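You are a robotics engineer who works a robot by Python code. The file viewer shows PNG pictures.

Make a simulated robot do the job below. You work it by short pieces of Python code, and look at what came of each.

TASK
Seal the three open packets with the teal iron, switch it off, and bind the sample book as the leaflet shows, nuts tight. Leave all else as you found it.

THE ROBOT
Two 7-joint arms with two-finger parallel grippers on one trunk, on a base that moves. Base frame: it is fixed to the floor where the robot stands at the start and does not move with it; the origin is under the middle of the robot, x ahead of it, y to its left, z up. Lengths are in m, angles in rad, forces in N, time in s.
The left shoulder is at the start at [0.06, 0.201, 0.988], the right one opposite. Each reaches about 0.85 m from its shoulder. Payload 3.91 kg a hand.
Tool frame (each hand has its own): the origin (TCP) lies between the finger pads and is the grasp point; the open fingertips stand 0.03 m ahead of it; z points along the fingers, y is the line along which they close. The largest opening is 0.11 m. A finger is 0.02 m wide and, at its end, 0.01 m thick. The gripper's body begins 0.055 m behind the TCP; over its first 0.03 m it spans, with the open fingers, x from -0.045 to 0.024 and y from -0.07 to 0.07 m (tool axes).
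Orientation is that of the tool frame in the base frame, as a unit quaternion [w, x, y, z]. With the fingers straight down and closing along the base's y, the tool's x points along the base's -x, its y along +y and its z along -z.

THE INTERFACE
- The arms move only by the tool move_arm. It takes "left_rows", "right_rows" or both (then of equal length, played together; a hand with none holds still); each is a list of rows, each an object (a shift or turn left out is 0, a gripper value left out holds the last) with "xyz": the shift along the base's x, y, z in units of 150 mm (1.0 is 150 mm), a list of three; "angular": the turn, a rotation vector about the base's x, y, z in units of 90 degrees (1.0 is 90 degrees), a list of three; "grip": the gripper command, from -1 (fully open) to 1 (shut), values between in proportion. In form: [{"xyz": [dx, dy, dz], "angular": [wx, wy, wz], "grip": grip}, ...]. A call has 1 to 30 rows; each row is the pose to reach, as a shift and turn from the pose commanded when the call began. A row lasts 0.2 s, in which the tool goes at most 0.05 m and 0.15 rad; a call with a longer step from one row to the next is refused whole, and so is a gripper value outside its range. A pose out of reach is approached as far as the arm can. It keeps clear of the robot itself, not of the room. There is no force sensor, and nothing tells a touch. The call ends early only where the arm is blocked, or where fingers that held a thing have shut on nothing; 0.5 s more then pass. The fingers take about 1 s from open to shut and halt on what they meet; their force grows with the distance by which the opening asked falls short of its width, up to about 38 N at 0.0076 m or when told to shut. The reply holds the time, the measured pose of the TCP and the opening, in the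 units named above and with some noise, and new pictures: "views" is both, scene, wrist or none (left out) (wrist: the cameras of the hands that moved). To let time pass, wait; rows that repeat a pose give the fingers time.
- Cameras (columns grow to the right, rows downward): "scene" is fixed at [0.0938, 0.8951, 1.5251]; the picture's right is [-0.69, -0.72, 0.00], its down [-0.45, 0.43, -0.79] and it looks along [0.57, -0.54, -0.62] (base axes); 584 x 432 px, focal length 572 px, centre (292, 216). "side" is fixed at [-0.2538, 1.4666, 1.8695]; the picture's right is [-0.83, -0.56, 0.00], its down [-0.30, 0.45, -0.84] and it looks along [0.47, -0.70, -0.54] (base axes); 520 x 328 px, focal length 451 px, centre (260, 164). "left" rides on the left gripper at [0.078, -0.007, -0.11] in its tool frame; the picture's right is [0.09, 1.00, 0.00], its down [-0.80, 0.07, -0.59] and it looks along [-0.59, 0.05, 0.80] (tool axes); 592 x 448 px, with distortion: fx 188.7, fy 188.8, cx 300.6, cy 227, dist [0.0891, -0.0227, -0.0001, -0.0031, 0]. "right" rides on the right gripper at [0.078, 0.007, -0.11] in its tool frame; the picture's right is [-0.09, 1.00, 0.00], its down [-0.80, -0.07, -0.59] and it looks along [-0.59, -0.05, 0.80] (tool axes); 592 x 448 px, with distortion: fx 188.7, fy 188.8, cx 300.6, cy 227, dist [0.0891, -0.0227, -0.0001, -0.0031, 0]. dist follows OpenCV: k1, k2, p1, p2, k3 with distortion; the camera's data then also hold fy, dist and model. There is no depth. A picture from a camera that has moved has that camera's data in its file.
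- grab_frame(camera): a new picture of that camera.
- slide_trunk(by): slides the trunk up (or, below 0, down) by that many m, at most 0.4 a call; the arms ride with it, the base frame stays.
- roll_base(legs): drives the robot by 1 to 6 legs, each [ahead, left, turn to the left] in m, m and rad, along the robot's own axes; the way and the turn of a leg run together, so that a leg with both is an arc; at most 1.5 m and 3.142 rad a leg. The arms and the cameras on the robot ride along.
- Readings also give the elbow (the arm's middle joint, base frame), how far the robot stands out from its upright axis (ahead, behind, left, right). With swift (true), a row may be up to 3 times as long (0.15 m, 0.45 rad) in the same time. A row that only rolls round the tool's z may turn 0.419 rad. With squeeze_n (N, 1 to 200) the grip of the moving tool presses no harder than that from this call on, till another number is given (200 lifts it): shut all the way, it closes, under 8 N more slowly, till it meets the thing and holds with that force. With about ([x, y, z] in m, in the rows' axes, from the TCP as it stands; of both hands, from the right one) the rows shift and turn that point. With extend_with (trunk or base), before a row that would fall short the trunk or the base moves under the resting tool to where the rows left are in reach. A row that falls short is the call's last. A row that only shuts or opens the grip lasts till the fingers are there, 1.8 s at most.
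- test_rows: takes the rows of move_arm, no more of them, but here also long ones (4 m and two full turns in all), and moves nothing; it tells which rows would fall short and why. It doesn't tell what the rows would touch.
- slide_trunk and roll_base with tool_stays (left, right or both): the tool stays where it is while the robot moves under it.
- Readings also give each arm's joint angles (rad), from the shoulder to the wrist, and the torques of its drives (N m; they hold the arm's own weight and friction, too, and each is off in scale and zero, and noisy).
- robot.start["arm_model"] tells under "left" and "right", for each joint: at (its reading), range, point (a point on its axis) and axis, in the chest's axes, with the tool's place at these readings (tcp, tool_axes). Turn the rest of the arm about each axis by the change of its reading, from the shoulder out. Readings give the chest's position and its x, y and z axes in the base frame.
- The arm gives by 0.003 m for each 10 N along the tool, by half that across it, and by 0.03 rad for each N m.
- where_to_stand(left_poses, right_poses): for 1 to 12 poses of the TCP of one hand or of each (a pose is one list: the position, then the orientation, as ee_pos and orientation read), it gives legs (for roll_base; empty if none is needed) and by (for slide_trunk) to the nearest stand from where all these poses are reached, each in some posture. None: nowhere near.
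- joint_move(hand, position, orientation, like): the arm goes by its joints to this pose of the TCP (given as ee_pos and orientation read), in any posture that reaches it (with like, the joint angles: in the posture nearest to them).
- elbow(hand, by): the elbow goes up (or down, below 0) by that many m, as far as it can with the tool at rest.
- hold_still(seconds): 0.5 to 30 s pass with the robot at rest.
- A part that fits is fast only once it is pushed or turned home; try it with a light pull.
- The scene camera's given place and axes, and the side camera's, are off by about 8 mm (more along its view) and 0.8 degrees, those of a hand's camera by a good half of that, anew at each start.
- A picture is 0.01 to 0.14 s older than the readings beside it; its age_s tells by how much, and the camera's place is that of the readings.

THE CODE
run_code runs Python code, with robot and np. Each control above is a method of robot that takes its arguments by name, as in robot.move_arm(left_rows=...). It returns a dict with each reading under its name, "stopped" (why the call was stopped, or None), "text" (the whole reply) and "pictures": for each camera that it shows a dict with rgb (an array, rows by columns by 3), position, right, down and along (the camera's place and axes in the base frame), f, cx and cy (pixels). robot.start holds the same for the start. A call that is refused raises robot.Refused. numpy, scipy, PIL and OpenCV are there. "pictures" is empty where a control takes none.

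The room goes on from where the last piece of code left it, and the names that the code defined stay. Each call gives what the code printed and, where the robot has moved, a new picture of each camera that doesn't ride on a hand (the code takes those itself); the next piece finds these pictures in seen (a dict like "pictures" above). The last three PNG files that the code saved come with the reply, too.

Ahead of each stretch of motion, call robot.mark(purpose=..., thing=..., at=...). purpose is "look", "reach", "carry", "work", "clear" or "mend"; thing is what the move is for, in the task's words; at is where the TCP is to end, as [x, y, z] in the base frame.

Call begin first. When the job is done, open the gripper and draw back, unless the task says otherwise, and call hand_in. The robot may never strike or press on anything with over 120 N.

Request:
begin()

```text
The code runs in /workdir/runs/start0.
time: 0.0
left_ee_pos: [0.447, -0.0036, 1.0414]
left_orientation: [0.0, 0.001, 1.0, 0.0]
left_gripper_width: 0.1101
left_joint angles: [-0.691, 0.545, -0.068, 1.393, -0.255, 1.412, 0.695]
left_joint torques: [-5.56, -14.4, 1.09, -6.54, -0.06, 0.09, -0.11]
left_elbow: [0.1938, 0.1962, 1.2958]
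right_ee_pos: [0.3078, -0.4042, 1.0032]
right_orientation: [0.0, -0.001, 1.0, 0.001]
right_gripper_width: 0.11
right_joint angles: [0.351, -0.138, -0.084, 1.89, -0.342, 1.244, -0.351]
right_joint torques: [-1.52, -5.47, 2.14, -5.99, 0.04, 0.05, 0.01]
right_elbow: [0.0151, -0.301, 1.3087]
trunk travel left (down, up): [-0.432, 0.158]
robot x, y, heading: [-0.0007, -0.0013, 0.001]
stands out: [0.499, 0.287, 0.298, 0.474]
chest position: [0.0119, -0.001, 0.9896]
chest axes: [[0.9999, 0.0, -0.0112], [0.0, 1.0, 0.0009], [0.0112, -0.0009, 0.9999]]
at 0 s; pictures: scene, side
```

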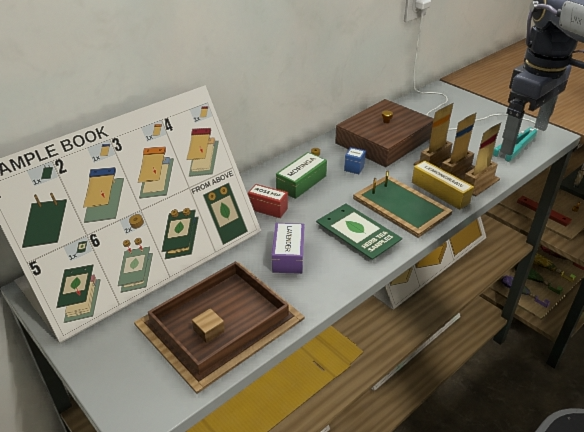

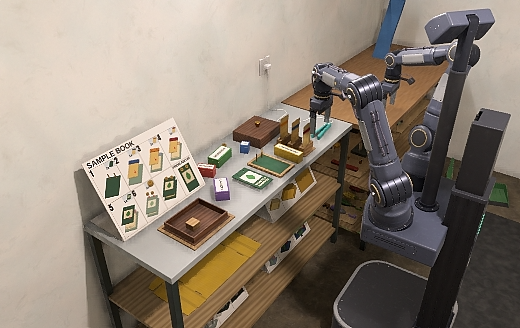

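```python
import numpy as np, cv2
from PIL import Image
print(robot.start.keys())
print(robot.start['arm_model'])
P={}
for c in ['scene','side','left','right']:
    r=robot.grab_frame(camera=c)
    P[c]=r['pictures'][c]
    print(c,{k:v for k,v in P[c].items() if k!='rgb'})
def sv(p,name,box=None,s=3):
    im=p['rgb'] if isinstance(p,dict) else p
    im=np.asarray(im).astype(np.uint8)
    if box: im=im[box[1]:box[3],box[0]:box[2]]
    im=cv2.resize(im,None,fx=s,fy=s,interpolation=cv2.INTER_CUBIC)
    Image.fromarray(im).save(name)
sv(P['scene'],'a.png',s=3)
sv(P['left'],'b.png',s=2)
sv(P['right'],'c.png',s=2)
```

```text
dict_keys(['stopped', 'text', 'time', 'left_ee_pos', 'left_orientation', 'left_gripper_width', 'left_joint angles', 'left_joint torques', 'left_elbow', 'right_ee_pos', 'right_orientation', 'right_gripper_width', 'right_joint angles', 'right_joint torques', 'right_elbow', 'trunk travel left (down, up)', 'robot x, y, heading', 'stands out', 'chest position', 'chest axes', 'pictures', 'arm_model'])
{'left': {'at': [-0.6908, 0.54524, -0.06789, 1.39242, -0.25499, 1.41197, 0.69394], 'range': [[-2.25147, 2.25147], [-1.46608, 2.05949], [-2.56563, 2.56563], [0.03491, 2.6529], [-2.86234, 2.86234], [-2.00713, 2.00713], [-3.00197, 3.00197]], 'point': [[0.0507, 0.1469, -0.152], [0.049, 0.2023, -0.0008], [0.0885, 0.2006, 0.0925], [0.1806, 0.1967, 0.3104], [0.2567, 0.1336, 0.2964], [0.4184, -0.0005, 0.2665], [0.4199, -0.0006, 0.1965]], 'axis': [[-0.0105, 0.3437, 0.939], [0.6401, 0.7238, -0.2578], [-0.3894, 0.0165, -0.9209], [0.5937, 0.7689, -0.2373], [-0.7621, 0.6319, 0.1409], [0.6396, 0.7686, 0.0128], [-0.0215, 0.0013, 0.9998]], 'slides': [False, False, False, False, False, False, False], 'tcp': [0.4228, -0.0007, 0.0615], 'tool_axes': [[-0.9998, 0.0002, -0.0215], [0.0002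, 1.0, -0.0013], [0.0215, -0.0013, -0.9998]]}, 'right': {'at': [0.35133, -0.1384, -0.08412, 1.89002, -0.34156, 1.24512, -0.35064], 'range': [[-2.25147, 2.25147], [-1.46608, 2.05949], [-2.56563, 2.56563], [0.03491, 2.6529], [-2.86234, 2.86234], [-2.00713, 2.00713], [-3.00197, 3.00197]], 'point': [[0.0507, -0.1455, -0.1517], [0.049, -0.2006, -0.0005], [0.0348, -0.2304, 0.0954], [0.0016, -0.3, 0.3191], [0.0911, -0.3325, 0.2891], [0.2813, -0.4016, 0.2253], [0.2828, -0.4017, 0.1553]], 'axis': [[0.0105, 0.3421, -0.9396], [0.3405, 0.8823, 0.325], [-0.1402, -0.2942, 0.9454], [0.4174, 0.8483, 0.3259], [0.8965, -0.3257, -0.3005], [0.3435, 0.9391, 0.0067], [0.0216, -0.0007, -0.9998]], 'slides': [False, False, False, False, False, False, False], 'tcp': [0.2857, -0.4018, 0.0204], 'tool_axes': [[-0.9998, 0.0, -0.0216], [0.0, 1.0, -0.0007], [0.0216, -0.0007, -0.9998]]}}
scene {'position': array([0.0938, 0.8951, 1.5251]), 'right': array([-0.6896, -0.7241,  0.    ]), 'down': array([-0.4466,  0.4253, -0.7872]), 'along': array([ 0.57  , -0.5429, -0.6167]), 'f': 571.6, 'cx': 292.0, 'cy': 216.0, 'age_s': 0.119}
side {'position': array([-0.2538,  1.4666,  1.8695]), 'right': array([-0.8282, -0.5605,  0.    ]), 'down': array([-0.3016,  0.4457, -0.8428]), 'along': array([ 0.4724, -0.698 , -0.5381]), 'f': 450.6, 'cx': 260.0, 'cy': 164.0, 'age_s': 0.121}
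left {'position': array([ 0.3681, -0.0093,  1.1532]), 'right': array([-8.750e-02,  9.961e-01, -3.000e-04]), 'down': array([0.8015, 0.0705, 0.5938]), 'along': array([ 0.5915,  0.0517, -0.8046]), 'f': 188.7, 'cx': 300.6, 'cy': 227.0, 'fy': 188.8, 'dist': array([ 0.0891, -0.0227, -0.0001, -0.0031,  0.    ]), 'model': 'radial', 'age_s': 0.033}
right {'position': array([ 0.2308, -0.397 ,  1.1134]), 'right': array([0.089 , 0.996 , 0.0012]), 'down': array([ 0.8012, -0.0723,  0.5939]), 'along': array([ 0.5917, -0.0518, -0.8045]), 'f': 188.7, 'cx': 300.6, 'cy': 227.0, 'fy': 188.8, 'dist': array([ 0.0891, -0.0227, -0.0001, -0.0031,  0.    ]), 'model': 'radial', 'age_s': 0.03}
at 0 s; pictures: a.png, b.png, c.png
```

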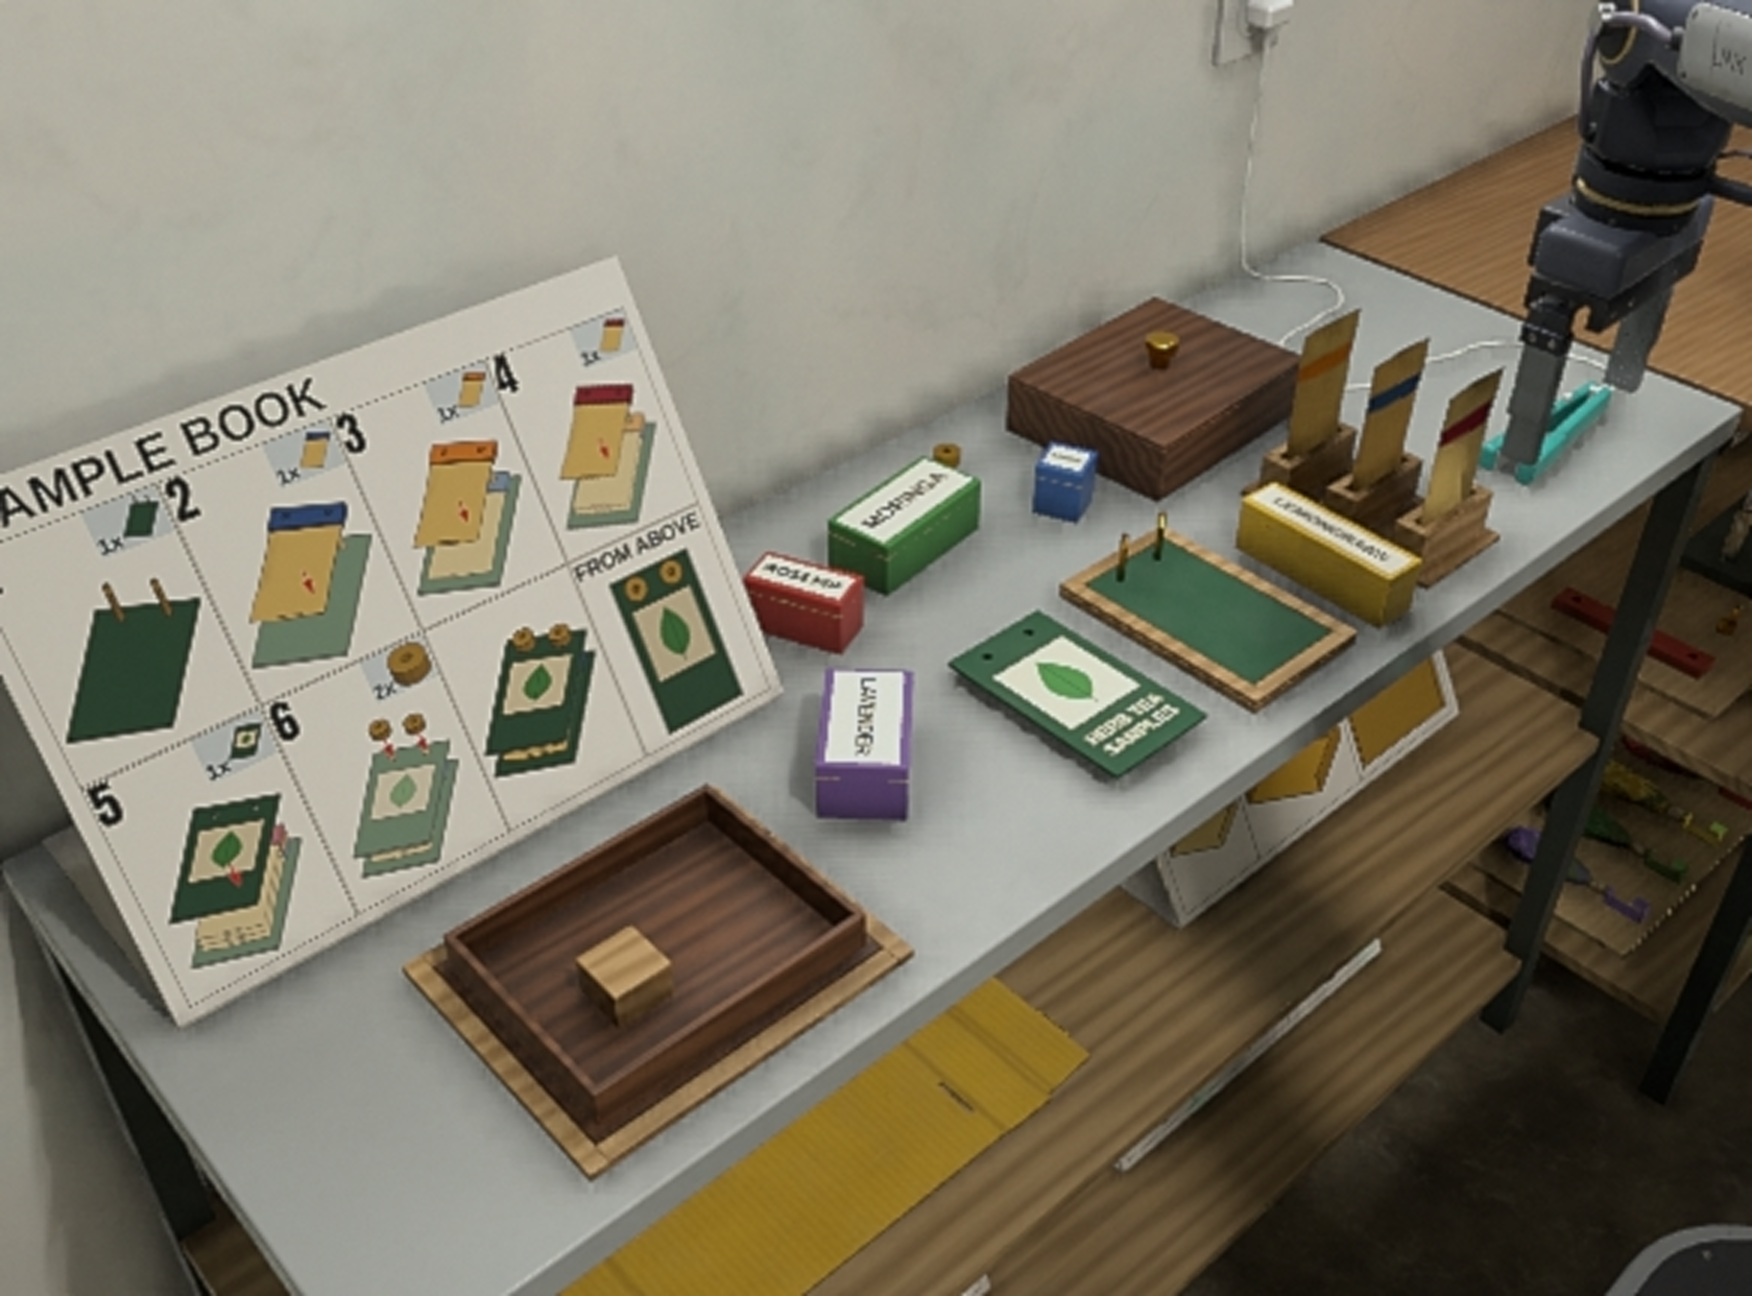

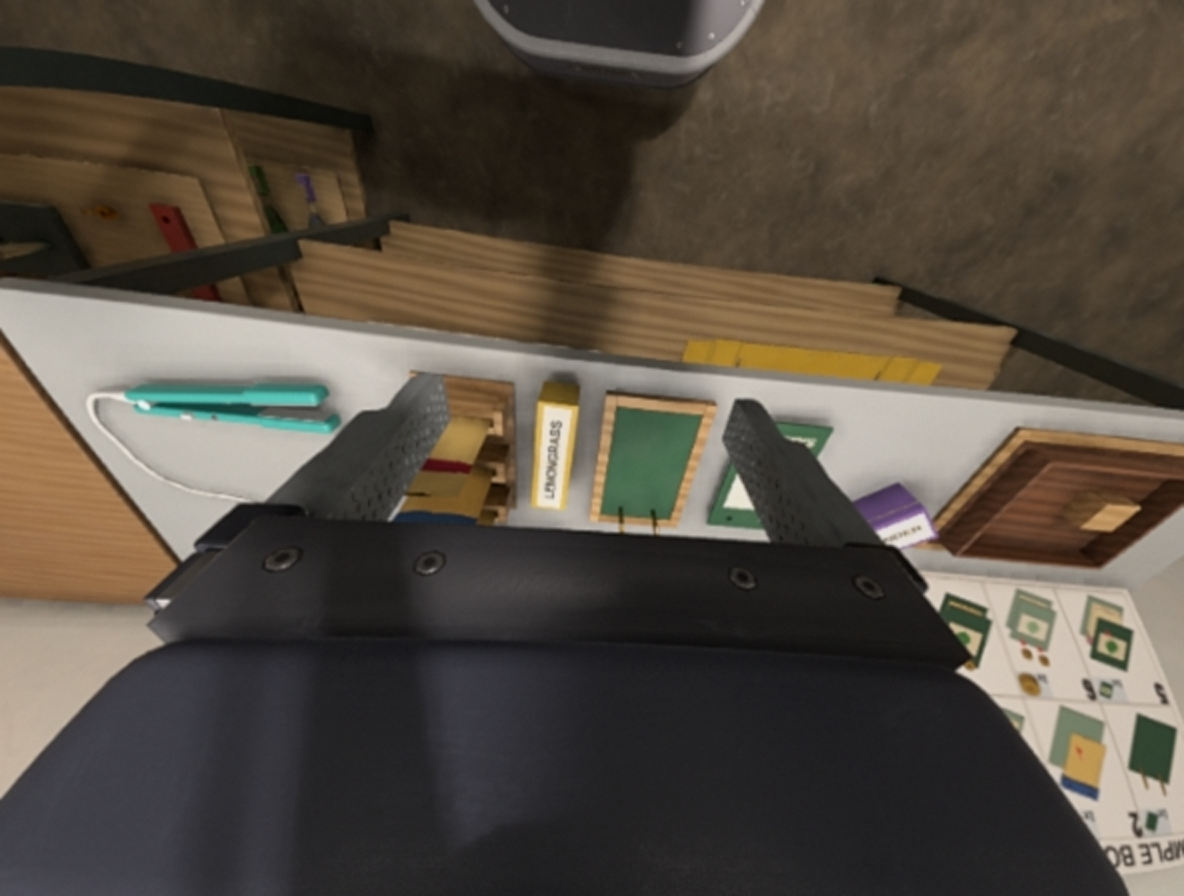

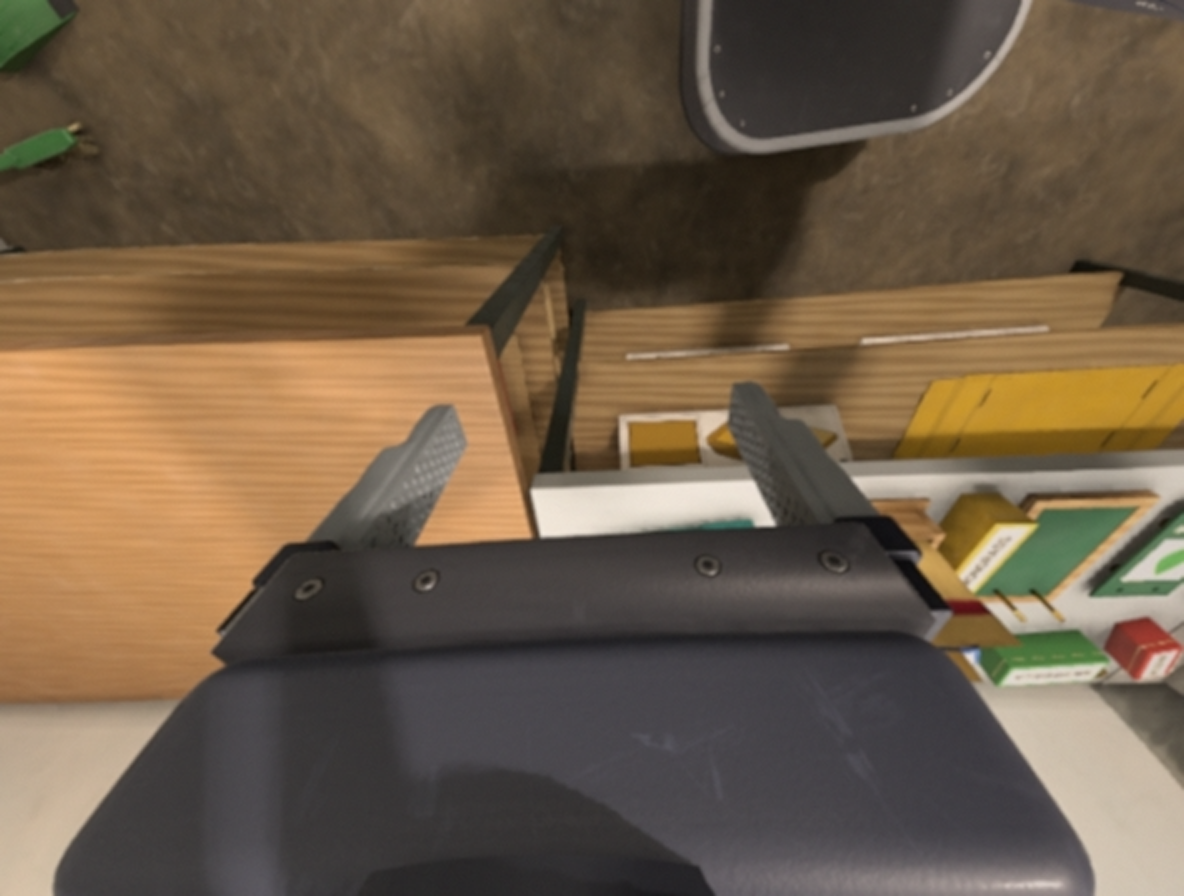

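```python
def avg(c,n=8):
    ims=[];p=None
    for i in range(n):
        p=robot.grab_frame(camera=c)['pictures'][c]
        ims.append(np.asarray(p['rgb']).astype(float))
    p=dict(p);p['rgb']=np.clip(np.mean(ims,0),0,255).astype(np.uint8)
    return p
for c in ['scene','side','left','right']: P[c]=avg(c)
print(robot.grab_frame(camera='scene')['text'])
sv(P['scene'],'a.png',(380,70,584,220),8)
sv(P['scene'],'b.png',(0,80,270,350),6)
sv(P['left'],'c.png',(30,160,300,280),7)
```

```text
taken
at 0 s; pictures: a.png, b.png, c.png
```

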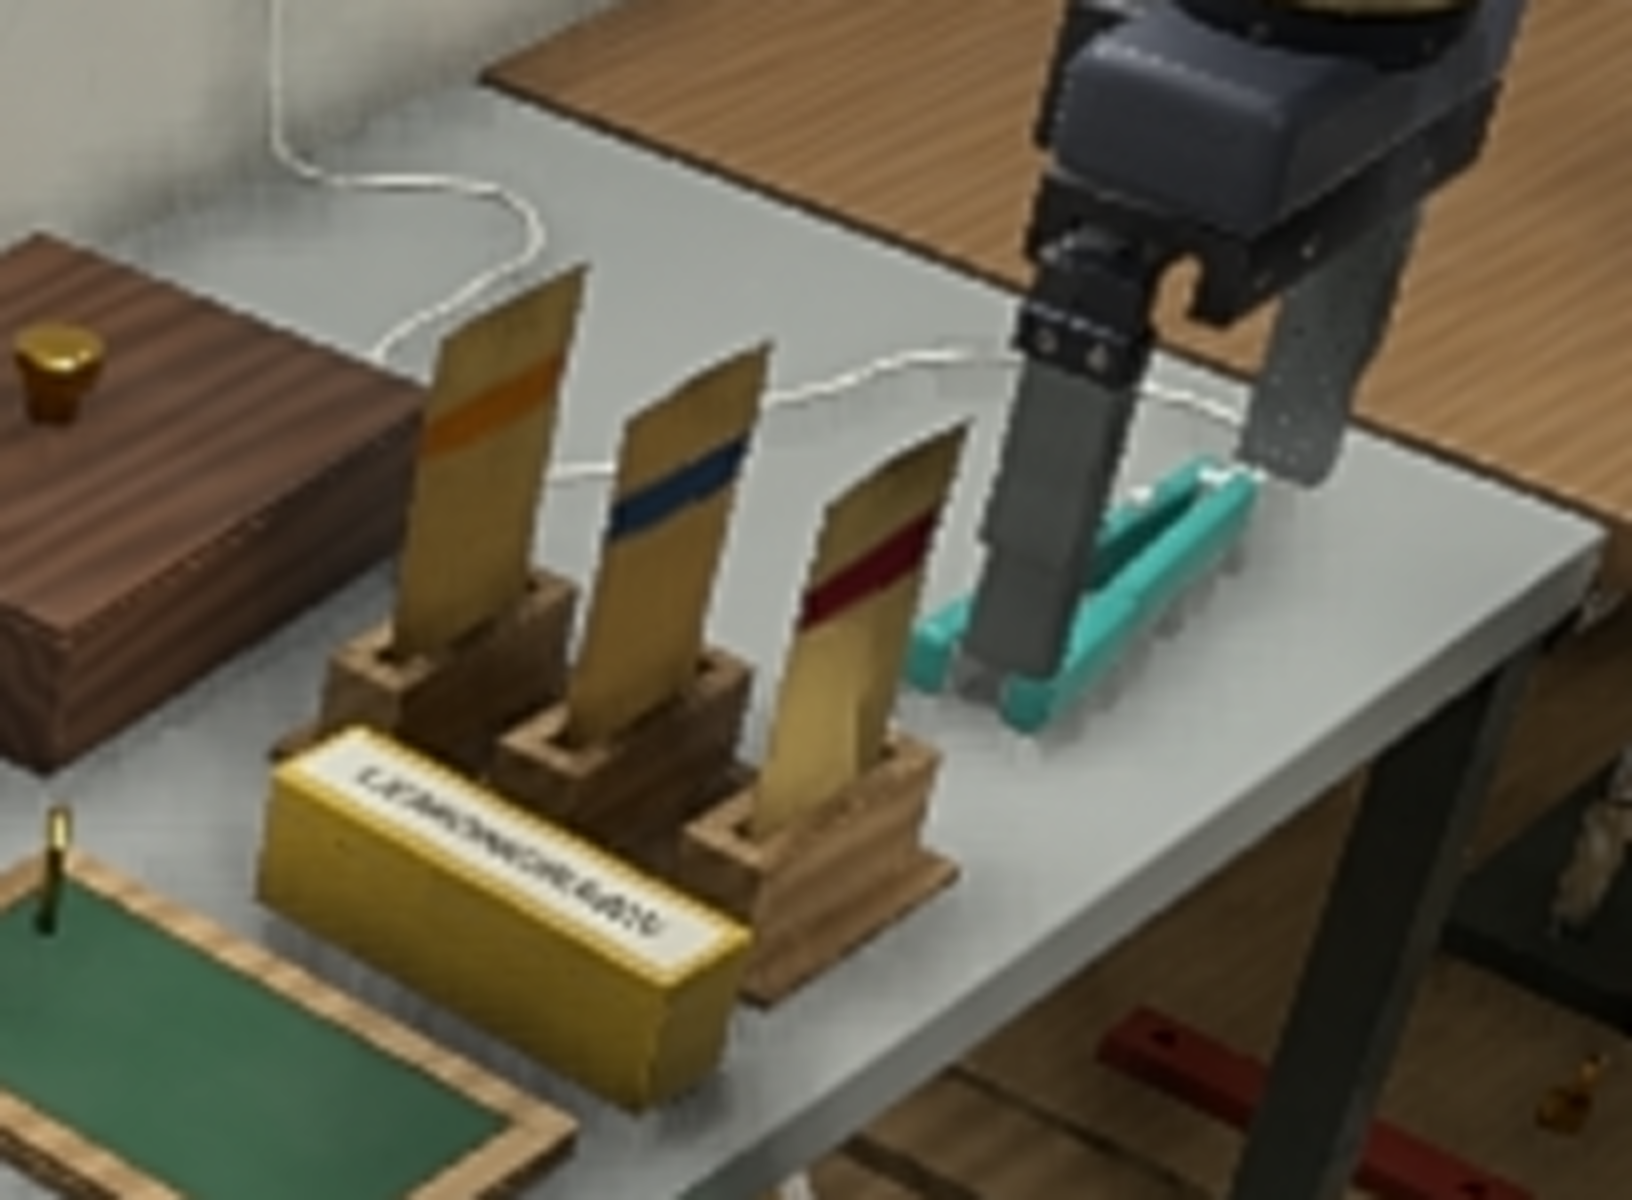

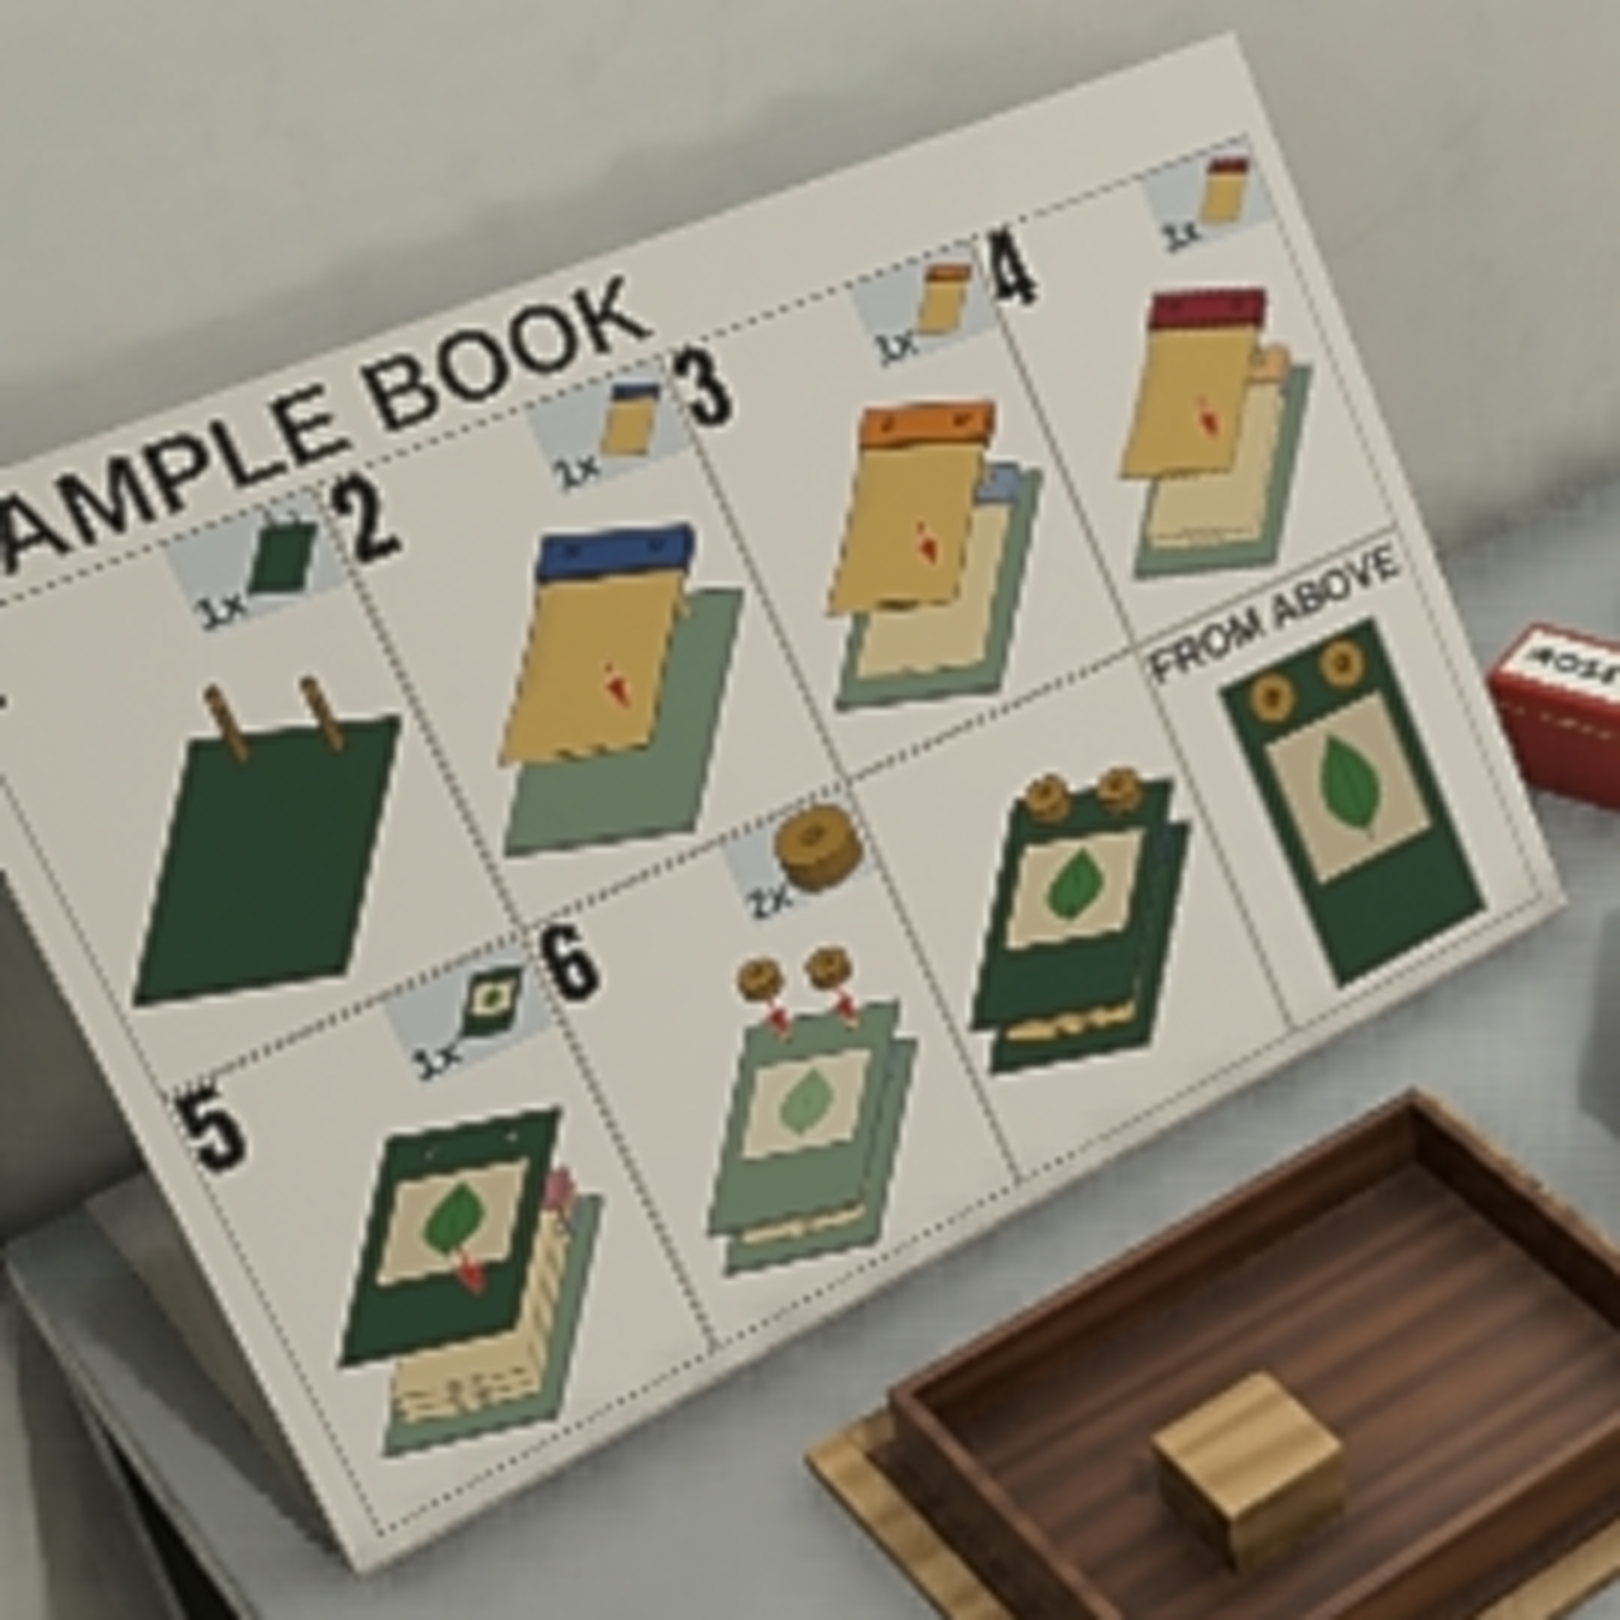

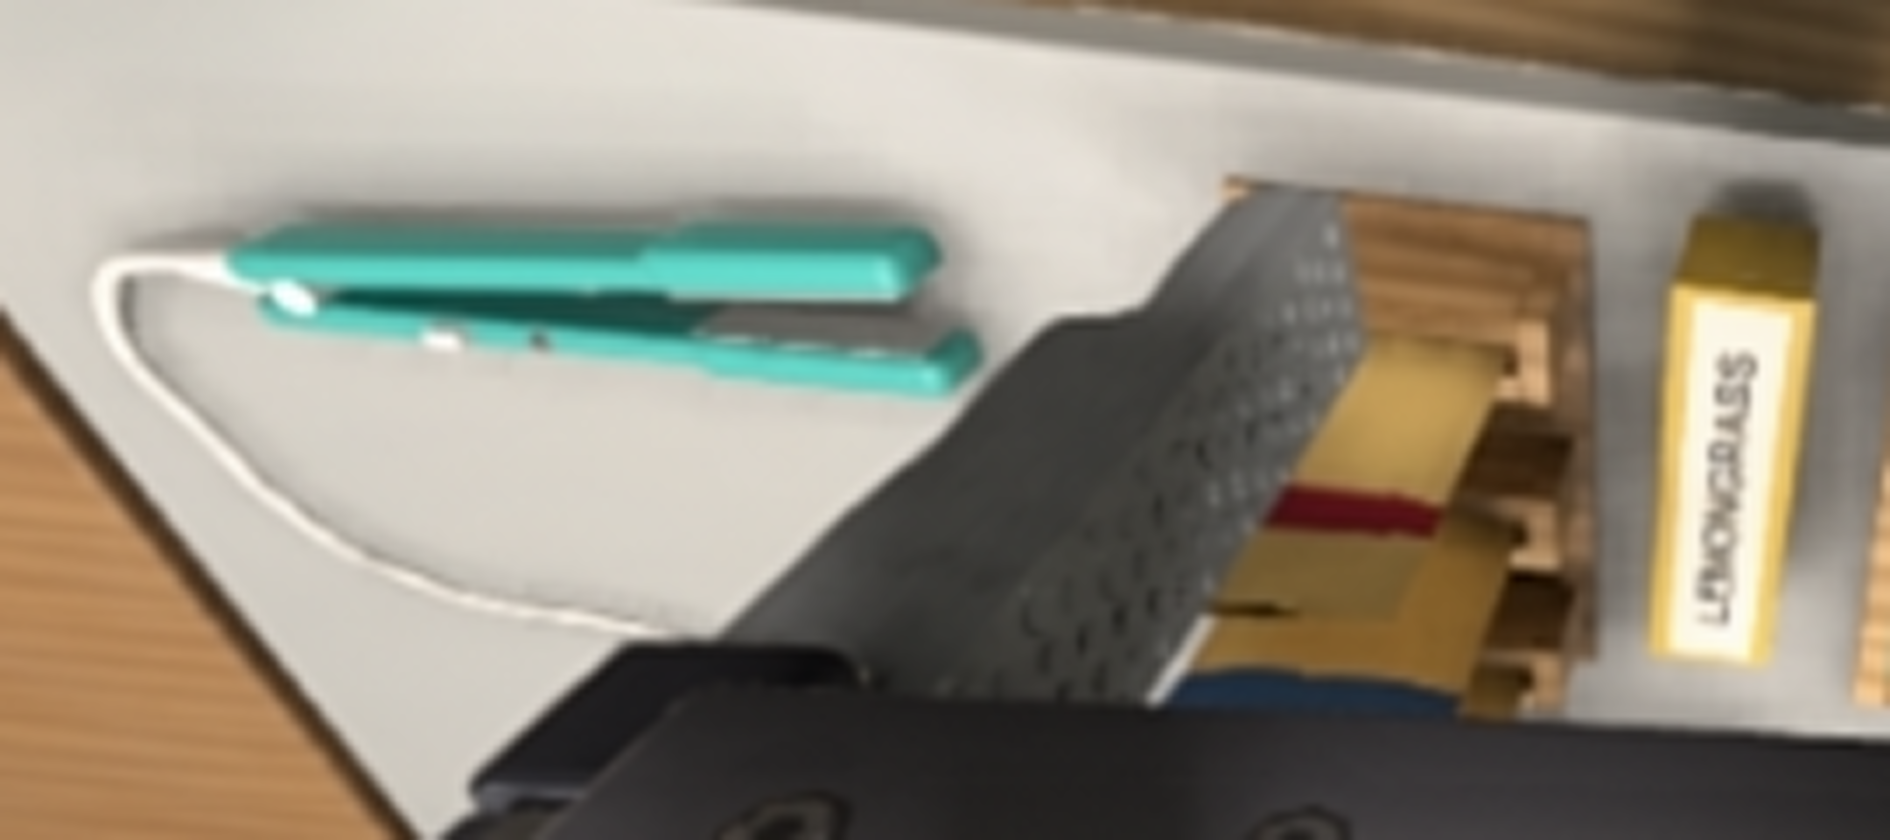

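```python
sv(P['scene'],'a.png',(235,90,465,280),8)
sv(P['side'],'b.png',(170,40,370,220),9)
sv(P['right'],'c.png',(400,220,592,360),9)
```

```text
at 0 s; pictures: a.png, b.png, c.png
```

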